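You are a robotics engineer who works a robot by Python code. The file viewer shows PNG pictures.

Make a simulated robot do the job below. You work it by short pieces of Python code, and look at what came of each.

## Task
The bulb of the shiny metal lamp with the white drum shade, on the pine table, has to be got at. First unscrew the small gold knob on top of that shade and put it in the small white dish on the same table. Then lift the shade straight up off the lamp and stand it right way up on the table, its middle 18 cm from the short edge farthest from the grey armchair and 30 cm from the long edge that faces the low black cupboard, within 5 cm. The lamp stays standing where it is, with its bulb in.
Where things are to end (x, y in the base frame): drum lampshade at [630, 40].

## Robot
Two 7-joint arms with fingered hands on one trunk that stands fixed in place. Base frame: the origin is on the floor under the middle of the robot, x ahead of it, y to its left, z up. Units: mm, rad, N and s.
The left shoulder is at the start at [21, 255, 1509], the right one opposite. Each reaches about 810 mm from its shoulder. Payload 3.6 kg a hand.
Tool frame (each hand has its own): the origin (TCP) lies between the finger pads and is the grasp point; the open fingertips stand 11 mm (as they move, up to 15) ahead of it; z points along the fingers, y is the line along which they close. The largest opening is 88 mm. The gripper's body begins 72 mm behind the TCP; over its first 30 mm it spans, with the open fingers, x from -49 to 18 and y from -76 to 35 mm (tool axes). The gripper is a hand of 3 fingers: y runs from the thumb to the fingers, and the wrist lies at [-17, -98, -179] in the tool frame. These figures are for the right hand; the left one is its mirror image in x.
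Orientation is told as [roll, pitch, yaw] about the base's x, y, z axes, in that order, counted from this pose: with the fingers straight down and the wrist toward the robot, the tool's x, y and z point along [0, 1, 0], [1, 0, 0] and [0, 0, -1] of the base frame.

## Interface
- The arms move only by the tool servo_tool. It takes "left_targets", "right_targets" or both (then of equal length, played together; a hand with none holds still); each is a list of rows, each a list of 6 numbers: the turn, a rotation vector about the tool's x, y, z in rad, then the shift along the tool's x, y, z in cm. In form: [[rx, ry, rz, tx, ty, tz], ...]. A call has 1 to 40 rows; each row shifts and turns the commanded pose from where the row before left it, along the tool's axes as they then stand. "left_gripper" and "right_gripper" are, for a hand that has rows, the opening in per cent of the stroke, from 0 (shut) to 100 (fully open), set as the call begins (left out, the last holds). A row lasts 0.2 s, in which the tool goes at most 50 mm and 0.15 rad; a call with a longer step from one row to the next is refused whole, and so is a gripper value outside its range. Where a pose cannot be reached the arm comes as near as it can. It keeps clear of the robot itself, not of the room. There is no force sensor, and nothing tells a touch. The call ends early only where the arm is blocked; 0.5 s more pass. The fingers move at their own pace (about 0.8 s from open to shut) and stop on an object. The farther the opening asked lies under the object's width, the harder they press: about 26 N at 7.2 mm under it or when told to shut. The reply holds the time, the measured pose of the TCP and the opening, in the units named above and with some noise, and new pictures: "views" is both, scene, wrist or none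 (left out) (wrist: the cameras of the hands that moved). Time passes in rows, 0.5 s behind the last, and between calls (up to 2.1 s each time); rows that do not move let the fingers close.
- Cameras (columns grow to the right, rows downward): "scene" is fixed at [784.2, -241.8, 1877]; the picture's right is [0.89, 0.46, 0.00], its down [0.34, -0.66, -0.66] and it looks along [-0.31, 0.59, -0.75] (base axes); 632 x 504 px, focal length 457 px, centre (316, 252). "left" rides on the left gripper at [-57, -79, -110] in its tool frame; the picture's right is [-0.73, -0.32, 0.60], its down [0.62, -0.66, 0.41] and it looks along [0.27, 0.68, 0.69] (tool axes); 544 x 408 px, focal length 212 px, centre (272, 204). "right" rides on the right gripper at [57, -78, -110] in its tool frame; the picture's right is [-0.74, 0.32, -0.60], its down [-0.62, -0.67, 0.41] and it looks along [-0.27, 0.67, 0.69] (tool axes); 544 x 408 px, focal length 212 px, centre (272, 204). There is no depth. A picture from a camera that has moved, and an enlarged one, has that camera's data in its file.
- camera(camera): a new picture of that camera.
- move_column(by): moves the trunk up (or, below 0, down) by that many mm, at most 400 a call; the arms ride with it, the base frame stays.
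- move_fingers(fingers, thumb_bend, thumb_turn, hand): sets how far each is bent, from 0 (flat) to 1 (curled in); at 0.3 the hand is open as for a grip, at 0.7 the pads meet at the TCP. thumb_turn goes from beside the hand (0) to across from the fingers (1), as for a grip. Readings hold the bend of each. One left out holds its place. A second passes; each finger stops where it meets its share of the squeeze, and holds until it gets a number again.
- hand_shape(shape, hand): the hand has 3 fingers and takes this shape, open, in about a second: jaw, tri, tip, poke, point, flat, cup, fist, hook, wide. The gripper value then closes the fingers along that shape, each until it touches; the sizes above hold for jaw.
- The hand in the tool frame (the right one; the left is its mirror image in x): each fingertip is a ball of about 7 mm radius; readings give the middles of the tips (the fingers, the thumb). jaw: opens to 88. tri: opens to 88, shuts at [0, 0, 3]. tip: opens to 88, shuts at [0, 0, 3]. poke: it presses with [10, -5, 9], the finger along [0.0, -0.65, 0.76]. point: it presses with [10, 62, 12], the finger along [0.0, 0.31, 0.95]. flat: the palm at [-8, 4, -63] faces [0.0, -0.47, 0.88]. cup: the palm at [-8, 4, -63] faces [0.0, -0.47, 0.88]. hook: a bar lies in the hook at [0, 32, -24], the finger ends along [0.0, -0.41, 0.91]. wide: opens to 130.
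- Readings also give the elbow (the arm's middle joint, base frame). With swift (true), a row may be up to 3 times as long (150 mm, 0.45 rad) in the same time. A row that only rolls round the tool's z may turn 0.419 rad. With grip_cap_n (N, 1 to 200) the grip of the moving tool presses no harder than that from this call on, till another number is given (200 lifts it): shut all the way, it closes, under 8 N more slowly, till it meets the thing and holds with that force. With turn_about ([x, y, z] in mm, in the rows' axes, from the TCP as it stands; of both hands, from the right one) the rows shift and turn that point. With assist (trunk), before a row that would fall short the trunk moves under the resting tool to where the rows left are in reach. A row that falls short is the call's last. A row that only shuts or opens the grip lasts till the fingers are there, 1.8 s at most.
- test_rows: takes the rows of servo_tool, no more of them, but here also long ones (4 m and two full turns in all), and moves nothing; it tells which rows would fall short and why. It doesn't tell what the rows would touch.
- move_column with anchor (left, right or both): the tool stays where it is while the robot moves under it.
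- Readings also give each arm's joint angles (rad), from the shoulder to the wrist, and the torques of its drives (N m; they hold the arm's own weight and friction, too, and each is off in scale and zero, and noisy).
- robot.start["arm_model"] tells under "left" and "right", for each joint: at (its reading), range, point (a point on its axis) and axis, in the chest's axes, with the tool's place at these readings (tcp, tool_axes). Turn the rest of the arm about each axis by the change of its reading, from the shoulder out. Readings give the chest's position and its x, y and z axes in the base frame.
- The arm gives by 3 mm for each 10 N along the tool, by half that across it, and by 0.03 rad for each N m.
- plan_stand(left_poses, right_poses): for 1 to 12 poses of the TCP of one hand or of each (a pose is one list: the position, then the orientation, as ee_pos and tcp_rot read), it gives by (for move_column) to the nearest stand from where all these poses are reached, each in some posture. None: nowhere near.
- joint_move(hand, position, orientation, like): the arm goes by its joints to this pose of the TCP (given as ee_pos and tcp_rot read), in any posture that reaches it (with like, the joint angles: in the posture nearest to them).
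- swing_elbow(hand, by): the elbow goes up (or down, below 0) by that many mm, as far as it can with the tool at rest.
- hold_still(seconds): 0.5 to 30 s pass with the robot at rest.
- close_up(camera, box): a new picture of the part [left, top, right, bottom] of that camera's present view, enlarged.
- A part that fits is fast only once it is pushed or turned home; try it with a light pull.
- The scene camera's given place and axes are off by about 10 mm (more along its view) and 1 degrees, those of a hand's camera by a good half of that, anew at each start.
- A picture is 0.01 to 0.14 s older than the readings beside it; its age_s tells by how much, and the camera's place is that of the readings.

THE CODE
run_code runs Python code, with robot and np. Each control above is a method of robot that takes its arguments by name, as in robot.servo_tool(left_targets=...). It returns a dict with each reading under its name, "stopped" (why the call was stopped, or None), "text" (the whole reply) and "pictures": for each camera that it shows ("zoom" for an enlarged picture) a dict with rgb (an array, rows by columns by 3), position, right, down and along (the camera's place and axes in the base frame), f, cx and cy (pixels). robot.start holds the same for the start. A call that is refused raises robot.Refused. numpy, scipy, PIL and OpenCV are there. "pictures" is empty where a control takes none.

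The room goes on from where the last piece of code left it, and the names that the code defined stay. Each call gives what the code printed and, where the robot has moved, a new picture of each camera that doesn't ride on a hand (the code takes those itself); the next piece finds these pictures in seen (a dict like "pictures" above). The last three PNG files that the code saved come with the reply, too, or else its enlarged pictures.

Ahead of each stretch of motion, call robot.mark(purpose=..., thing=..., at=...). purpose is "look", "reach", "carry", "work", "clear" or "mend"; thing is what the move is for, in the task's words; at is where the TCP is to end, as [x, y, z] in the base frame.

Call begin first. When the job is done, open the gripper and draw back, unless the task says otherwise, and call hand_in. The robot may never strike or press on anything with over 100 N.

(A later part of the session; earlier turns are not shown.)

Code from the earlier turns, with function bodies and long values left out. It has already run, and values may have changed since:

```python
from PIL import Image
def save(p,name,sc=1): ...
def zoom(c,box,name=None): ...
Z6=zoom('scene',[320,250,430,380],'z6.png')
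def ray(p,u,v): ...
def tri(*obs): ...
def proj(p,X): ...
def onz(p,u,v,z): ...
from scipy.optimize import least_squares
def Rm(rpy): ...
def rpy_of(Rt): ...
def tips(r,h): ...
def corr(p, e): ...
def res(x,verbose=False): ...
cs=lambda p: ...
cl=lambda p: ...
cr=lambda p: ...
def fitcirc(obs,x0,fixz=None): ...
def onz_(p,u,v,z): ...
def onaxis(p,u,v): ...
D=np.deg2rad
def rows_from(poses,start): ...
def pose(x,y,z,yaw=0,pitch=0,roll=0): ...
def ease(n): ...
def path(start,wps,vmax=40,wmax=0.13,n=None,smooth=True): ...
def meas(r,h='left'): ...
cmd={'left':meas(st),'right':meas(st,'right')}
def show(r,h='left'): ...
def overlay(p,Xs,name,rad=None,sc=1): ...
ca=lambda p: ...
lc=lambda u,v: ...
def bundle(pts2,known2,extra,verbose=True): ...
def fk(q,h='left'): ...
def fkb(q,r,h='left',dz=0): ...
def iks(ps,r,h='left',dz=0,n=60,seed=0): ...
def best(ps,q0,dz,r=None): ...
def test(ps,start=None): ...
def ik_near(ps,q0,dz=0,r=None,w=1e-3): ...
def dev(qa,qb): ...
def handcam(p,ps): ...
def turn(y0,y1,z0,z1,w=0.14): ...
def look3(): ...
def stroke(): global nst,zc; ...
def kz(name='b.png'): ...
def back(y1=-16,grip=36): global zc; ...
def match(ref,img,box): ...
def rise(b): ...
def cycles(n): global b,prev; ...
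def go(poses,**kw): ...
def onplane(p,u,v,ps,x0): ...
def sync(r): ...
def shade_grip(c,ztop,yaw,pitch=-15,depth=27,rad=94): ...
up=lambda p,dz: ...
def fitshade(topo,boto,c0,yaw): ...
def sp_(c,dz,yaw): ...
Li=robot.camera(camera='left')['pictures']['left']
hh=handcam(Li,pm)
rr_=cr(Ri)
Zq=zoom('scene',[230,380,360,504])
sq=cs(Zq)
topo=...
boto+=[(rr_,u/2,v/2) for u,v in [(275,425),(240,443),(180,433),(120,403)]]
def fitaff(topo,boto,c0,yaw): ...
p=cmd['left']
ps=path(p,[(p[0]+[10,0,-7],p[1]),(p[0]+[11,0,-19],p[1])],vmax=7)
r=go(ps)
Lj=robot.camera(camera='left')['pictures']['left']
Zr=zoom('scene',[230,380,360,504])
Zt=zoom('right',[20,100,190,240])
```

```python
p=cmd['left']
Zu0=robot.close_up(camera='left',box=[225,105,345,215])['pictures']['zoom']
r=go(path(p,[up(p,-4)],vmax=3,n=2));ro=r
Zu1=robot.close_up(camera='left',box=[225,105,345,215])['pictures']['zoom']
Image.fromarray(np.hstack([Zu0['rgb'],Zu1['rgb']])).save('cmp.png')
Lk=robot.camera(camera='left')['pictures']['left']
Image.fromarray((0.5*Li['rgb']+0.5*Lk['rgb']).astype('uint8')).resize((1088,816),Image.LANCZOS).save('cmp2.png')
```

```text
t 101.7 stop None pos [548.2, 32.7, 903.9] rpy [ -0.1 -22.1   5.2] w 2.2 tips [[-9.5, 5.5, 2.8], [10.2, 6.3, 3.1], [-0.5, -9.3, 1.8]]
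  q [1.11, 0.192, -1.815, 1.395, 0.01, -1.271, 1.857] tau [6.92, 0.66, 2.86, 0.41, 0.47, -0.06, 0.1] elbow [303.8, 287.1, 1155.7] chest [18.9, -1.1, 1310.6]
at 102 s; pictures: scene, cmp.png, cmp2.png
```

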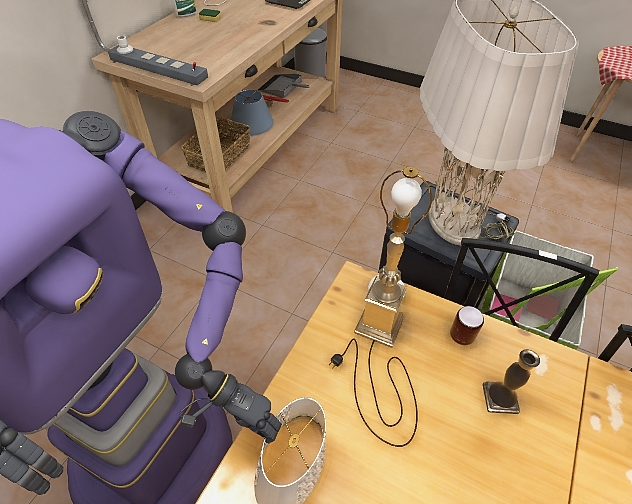

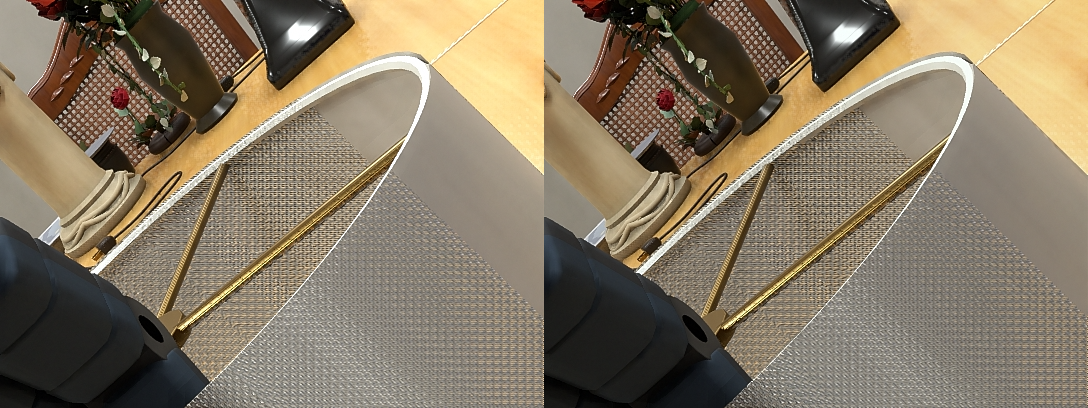

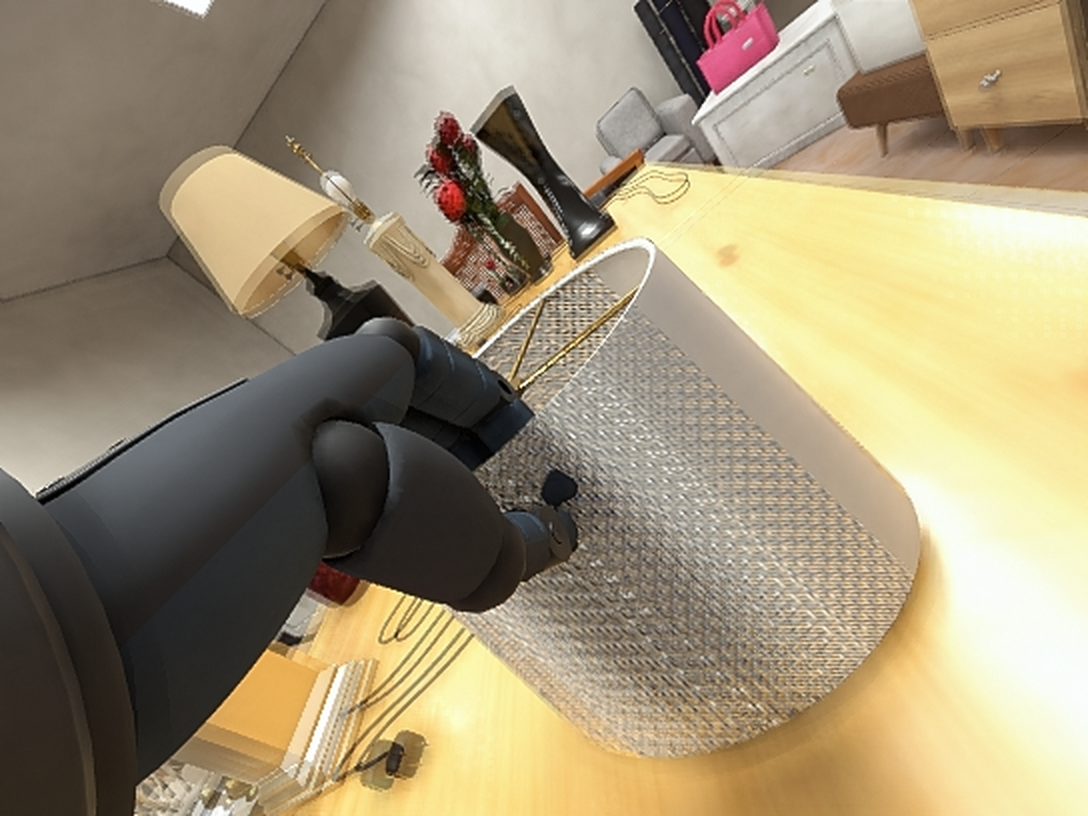

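```python
p=up(cmd['left'],3.5)
robot.mark(purpose='clear',thing='drum lampshade',at=[450,110,1060])
r=go([p,p,p],grip=40)
ps=path(p,[(p[0]+[2,0,65],p[1]),(np.array([505,60,1025.]),p[1]),pose(450,110,1060,5,-15)],vmax=35)
t=test(ps);print(t);assert t.startswith('every')
r=go(ps,grip=45);rp_=r
Ll=robot.camera(camera='left')['pictures']['left'];save(Ll,'ll.png',2)
Zv=zoom('scene',[230,380,390,504]);save(Zv,'zv.png',2)
Zw=zoom('right',[20,90,200,240]);save(Zw,'zw.png',2)
```

```text
t 102.8 stop None pos [548.0, 32.9, 902.4] rpy [  0.1 -22.    5.2] w 36.7 tips [[-9.6, 24.9, 3.1], [10.0, 24.8, 2.7], [0.2, -29.0, 2.3]]
  q [1.108, 0.194, -1.817, 1.396, 0.009, -1.272, 1.857] tau [10.67, -0.19, 4.67, 1.07, -0.51, -0.28, 0.2] elbow [301.7, 286.9, 1152.5] chest [19.4, -0.9, 1310.4]
every row is in reach
t 105.6 stop None pos [447.9, 110.7, 1058.9] rpy [  0.1 -15.2   4.8] w 39.1 tips [[-10.0, 27.2, 3.2], [10.2, 26.9, 3.7], [0.2, -28.4, 2.5]]
  q [1.326, 0.588, -1.663, 2.222, 0.33, -1.672, 1.716] tau [9.04, 1.42, 5.2, 0.61, -0.58, -0.12, 0.26] elbow [298.2, 401.8, 1231.8] chest [16.6, -0.4, 1311.7]
None (504, 632, 3) {'position': array([ 784.2, -241.8, 1877. ]), 'right': array([0.8881, 0.4597, 0.    ]), 'down': array([ 0.3434, -0.6634, -0.6648]), 'along': array([-0.3056,  0.5904, -0.747 ]), 'f': 1804.0, 'cx': 339.7, 'cy': -491.4, 'age_s': 0.045}
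None (408, 544, 3) {'position': array([ 325.1, -173.2, 1413.8]), 'right': array([ 0.318 , -0.7347,  0.5992]), 'down': array([-0.6633, -0.624 , -0.4131]), 'along': array([ 0.6774, -0.2661, -0.6857]), 'f': 577.8, 'cx': 712.6, 'cy': 310.1, 'age_s': 0.038}
at 106 s; pictures: scene, ll.png, zv.png, zw.png
```

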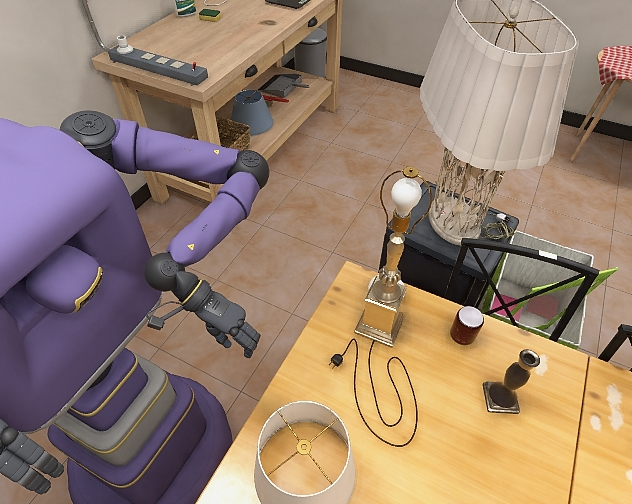

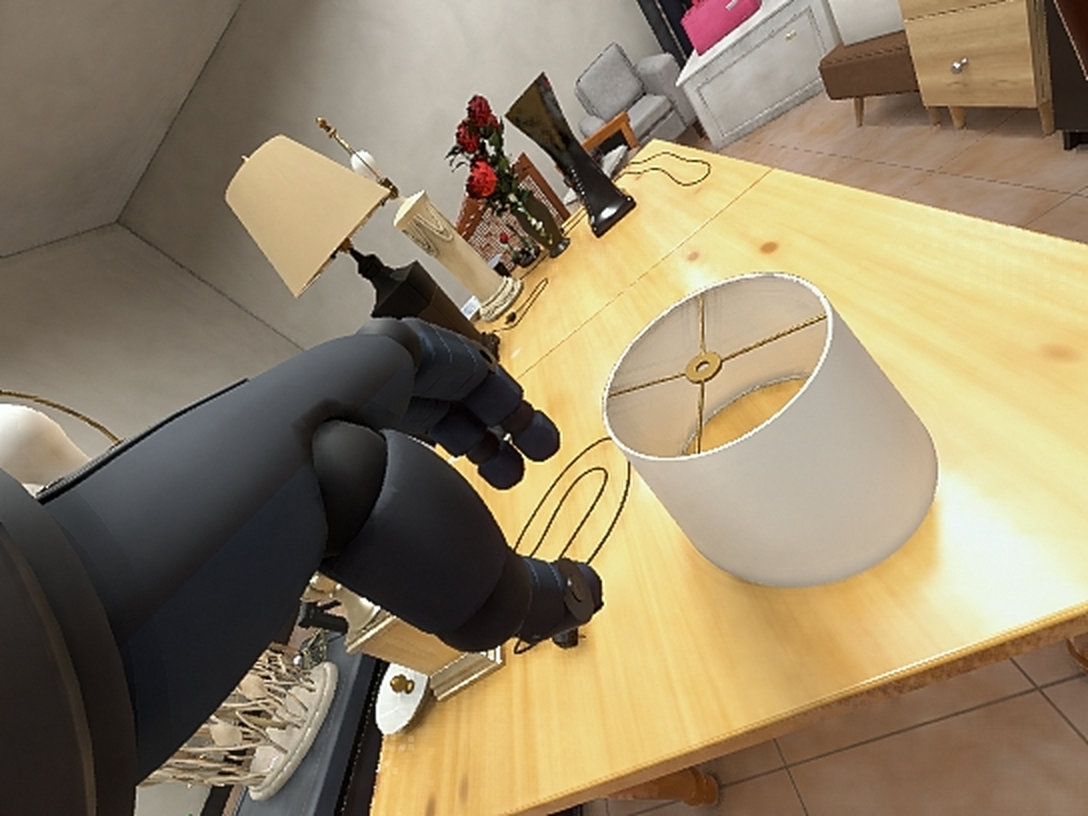

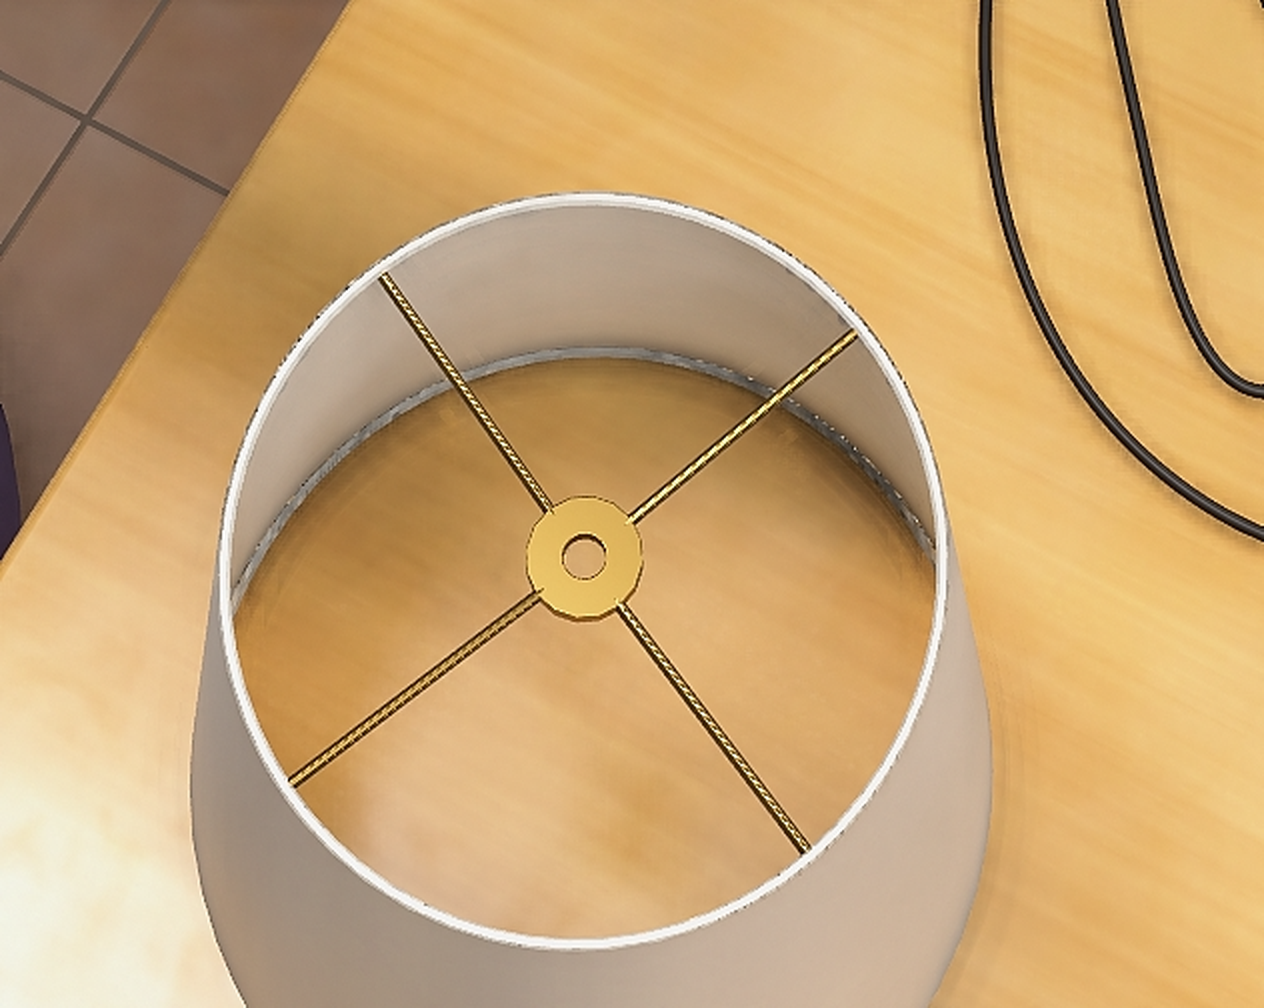

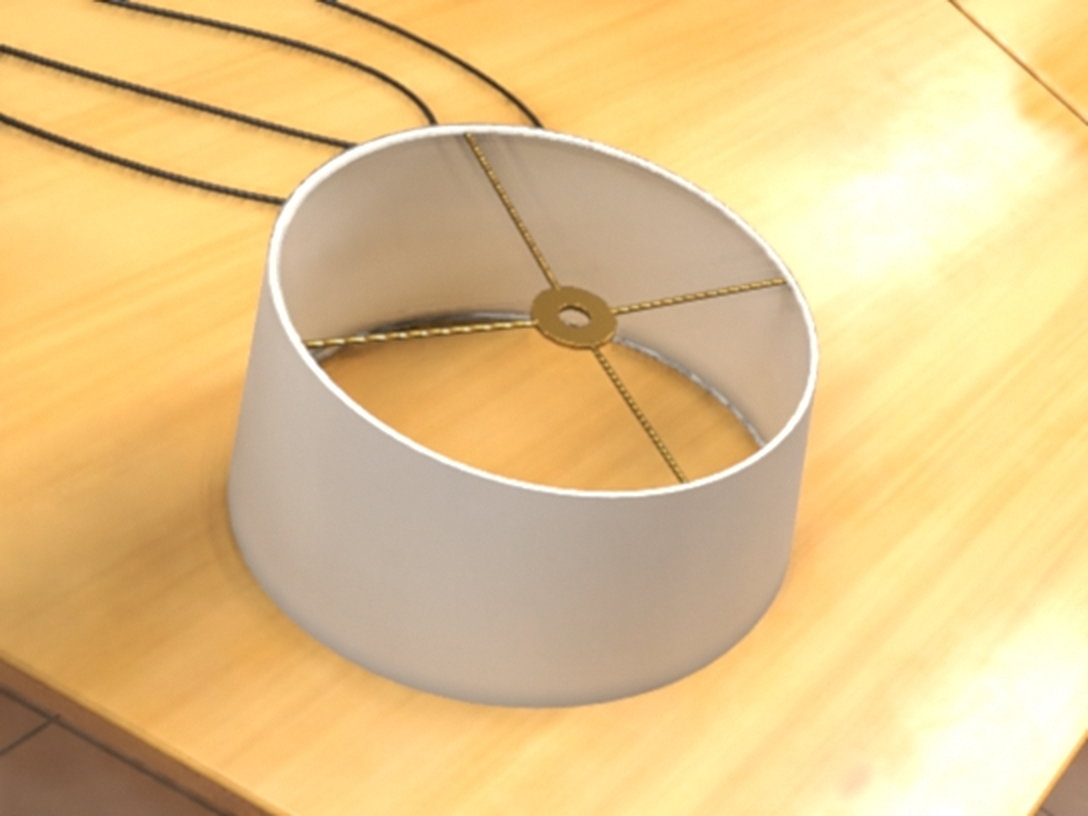

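```python
hl=handcam(Ll,meas(rp_))
print('hub',tri((cs(Zv),584/2,557/2),(hl,703/2,367/2),(cr(Zw),573/2,316/2)))
print('rim',fitcirc([(cs(Zv),u/2,v/2) for u,v in [(590,192),(850,320),(948,560),(810,856),(585,950),(290,790),(219,570),(380,268)]],[640,40,933,92],933.))
Zx=zoom('left',[170,310,250,385],'zx.png')
c=zoom('scene',[320,250,430,380])
Image.fromarray((0.5*Z6['rgb']+0.5*c['rgb']).astype('uint8')).resize((1264,1008)).save('cmp2.png')
Zy=zoom('scene',[350,155,460,265],'zy.png')
```

```text
hub (array([631.2,  41.2, 920.4]), [0.8, 0.9, 1.4])
rim (array([632.8,  39.6, 933. ,  90.2]), array([ 1.3, -1.1,  0.6, -0.7,  0.9, -0.7,  0.5, -0.8]))
zx.png (408, 544, 3) {'position': array([ 349.4,   44. , 1145.1]), 'right': array([-0.086 , -0.7446, -0.662 ]), 'down': array([-0.5856,  0.5753, -0.5711]), 'along': array([ 0.806 ,  0.3385, -0.4855]), 'f': 1155.5, 'cx': 609.3, 'cy': -576.6, 'age_s': 0.03}
None (504, 632, 3) {'position': array([ 784.2, -241.8, 1877. ]), 'right': array([0.8881, 0.4597, 0.    ]), 'down': array([ 0.3434, -0.6634, -0.6648]), 'along': array([-0.3056,  0.5904, -0.747 ]), 'f': 1770.6, 'cx': 87.3, 'cy': 7.8, 'age_s': 0.045}
zy.png (504, 632, 3) {'position': array([ 784.2, -241.8, 1877. ]), 'right': array([0.8881, 0.4597, 0.    ]), 'down': array([ 0.3434, -0.6634, -0.6648]), 'along': array([-0.3056,  0.5904, -0.747 ]), 'f': 2092.6, 'cx': -91.8, 'cy': 444.4, 'age_s': 0.045}
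at 106 s; pictures: zx.png, cmp2.png, zy.png
```

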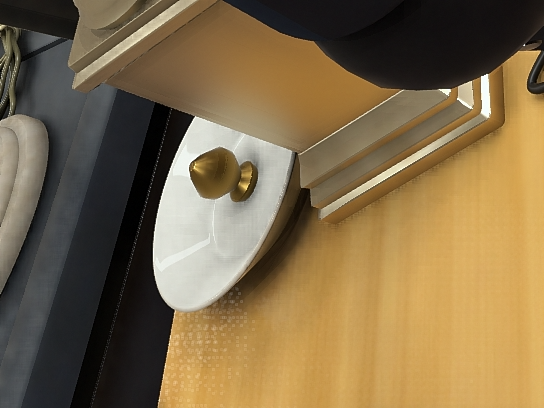

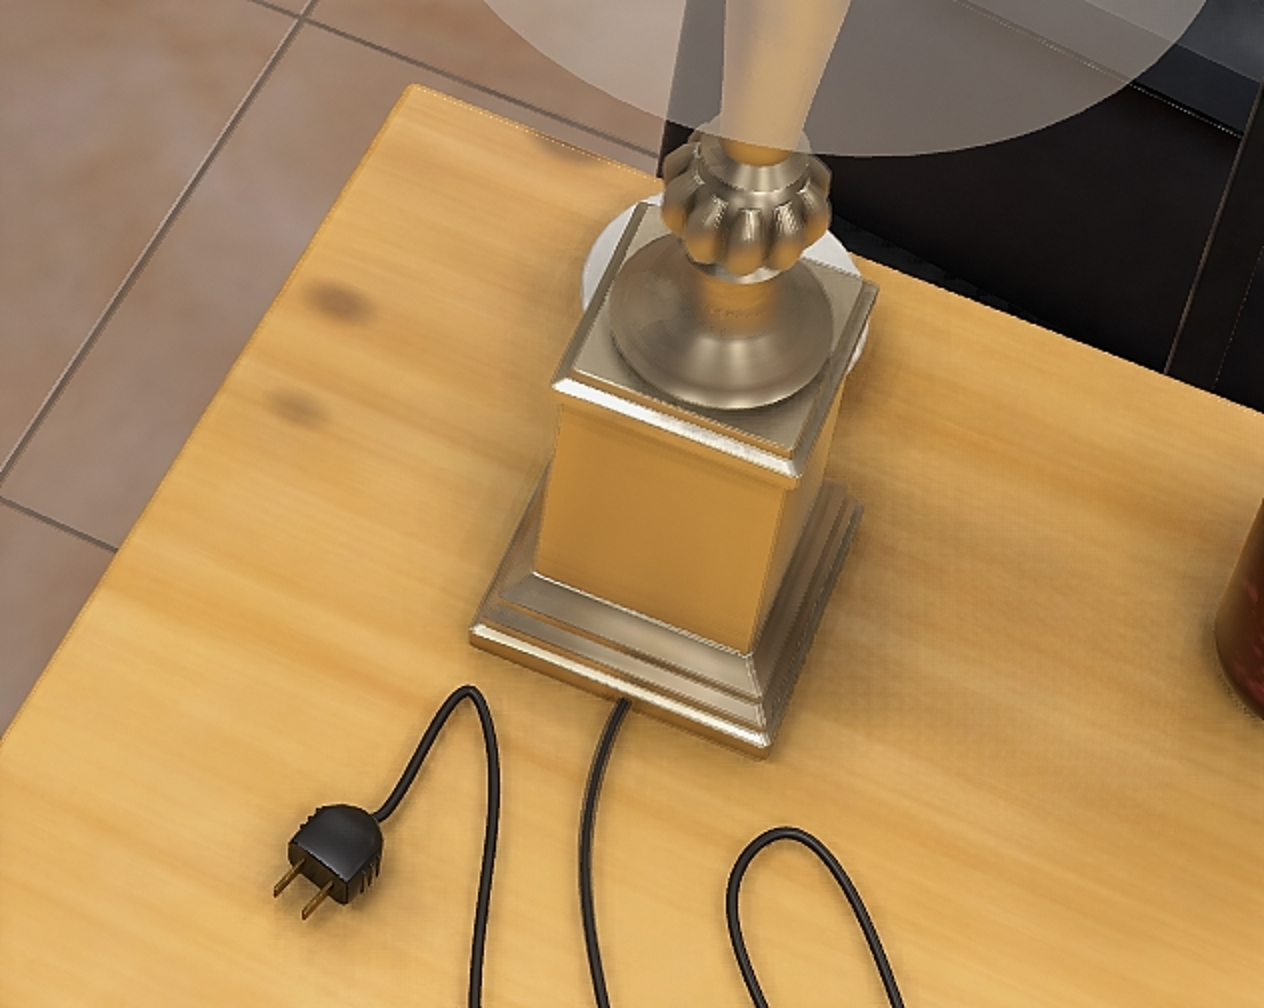

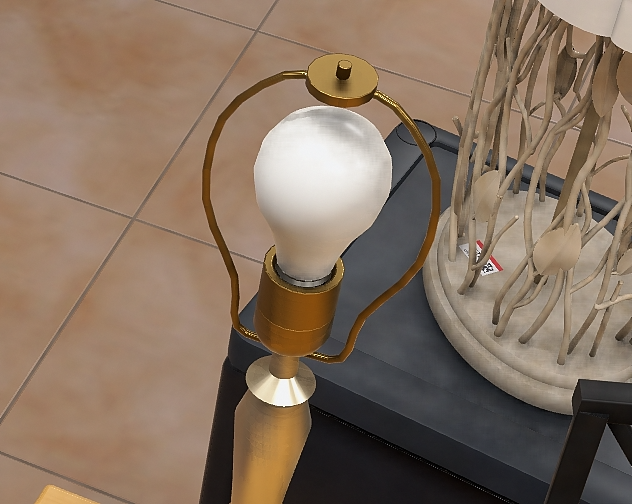

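Request:
hand_in()

```text
Handed in.
```

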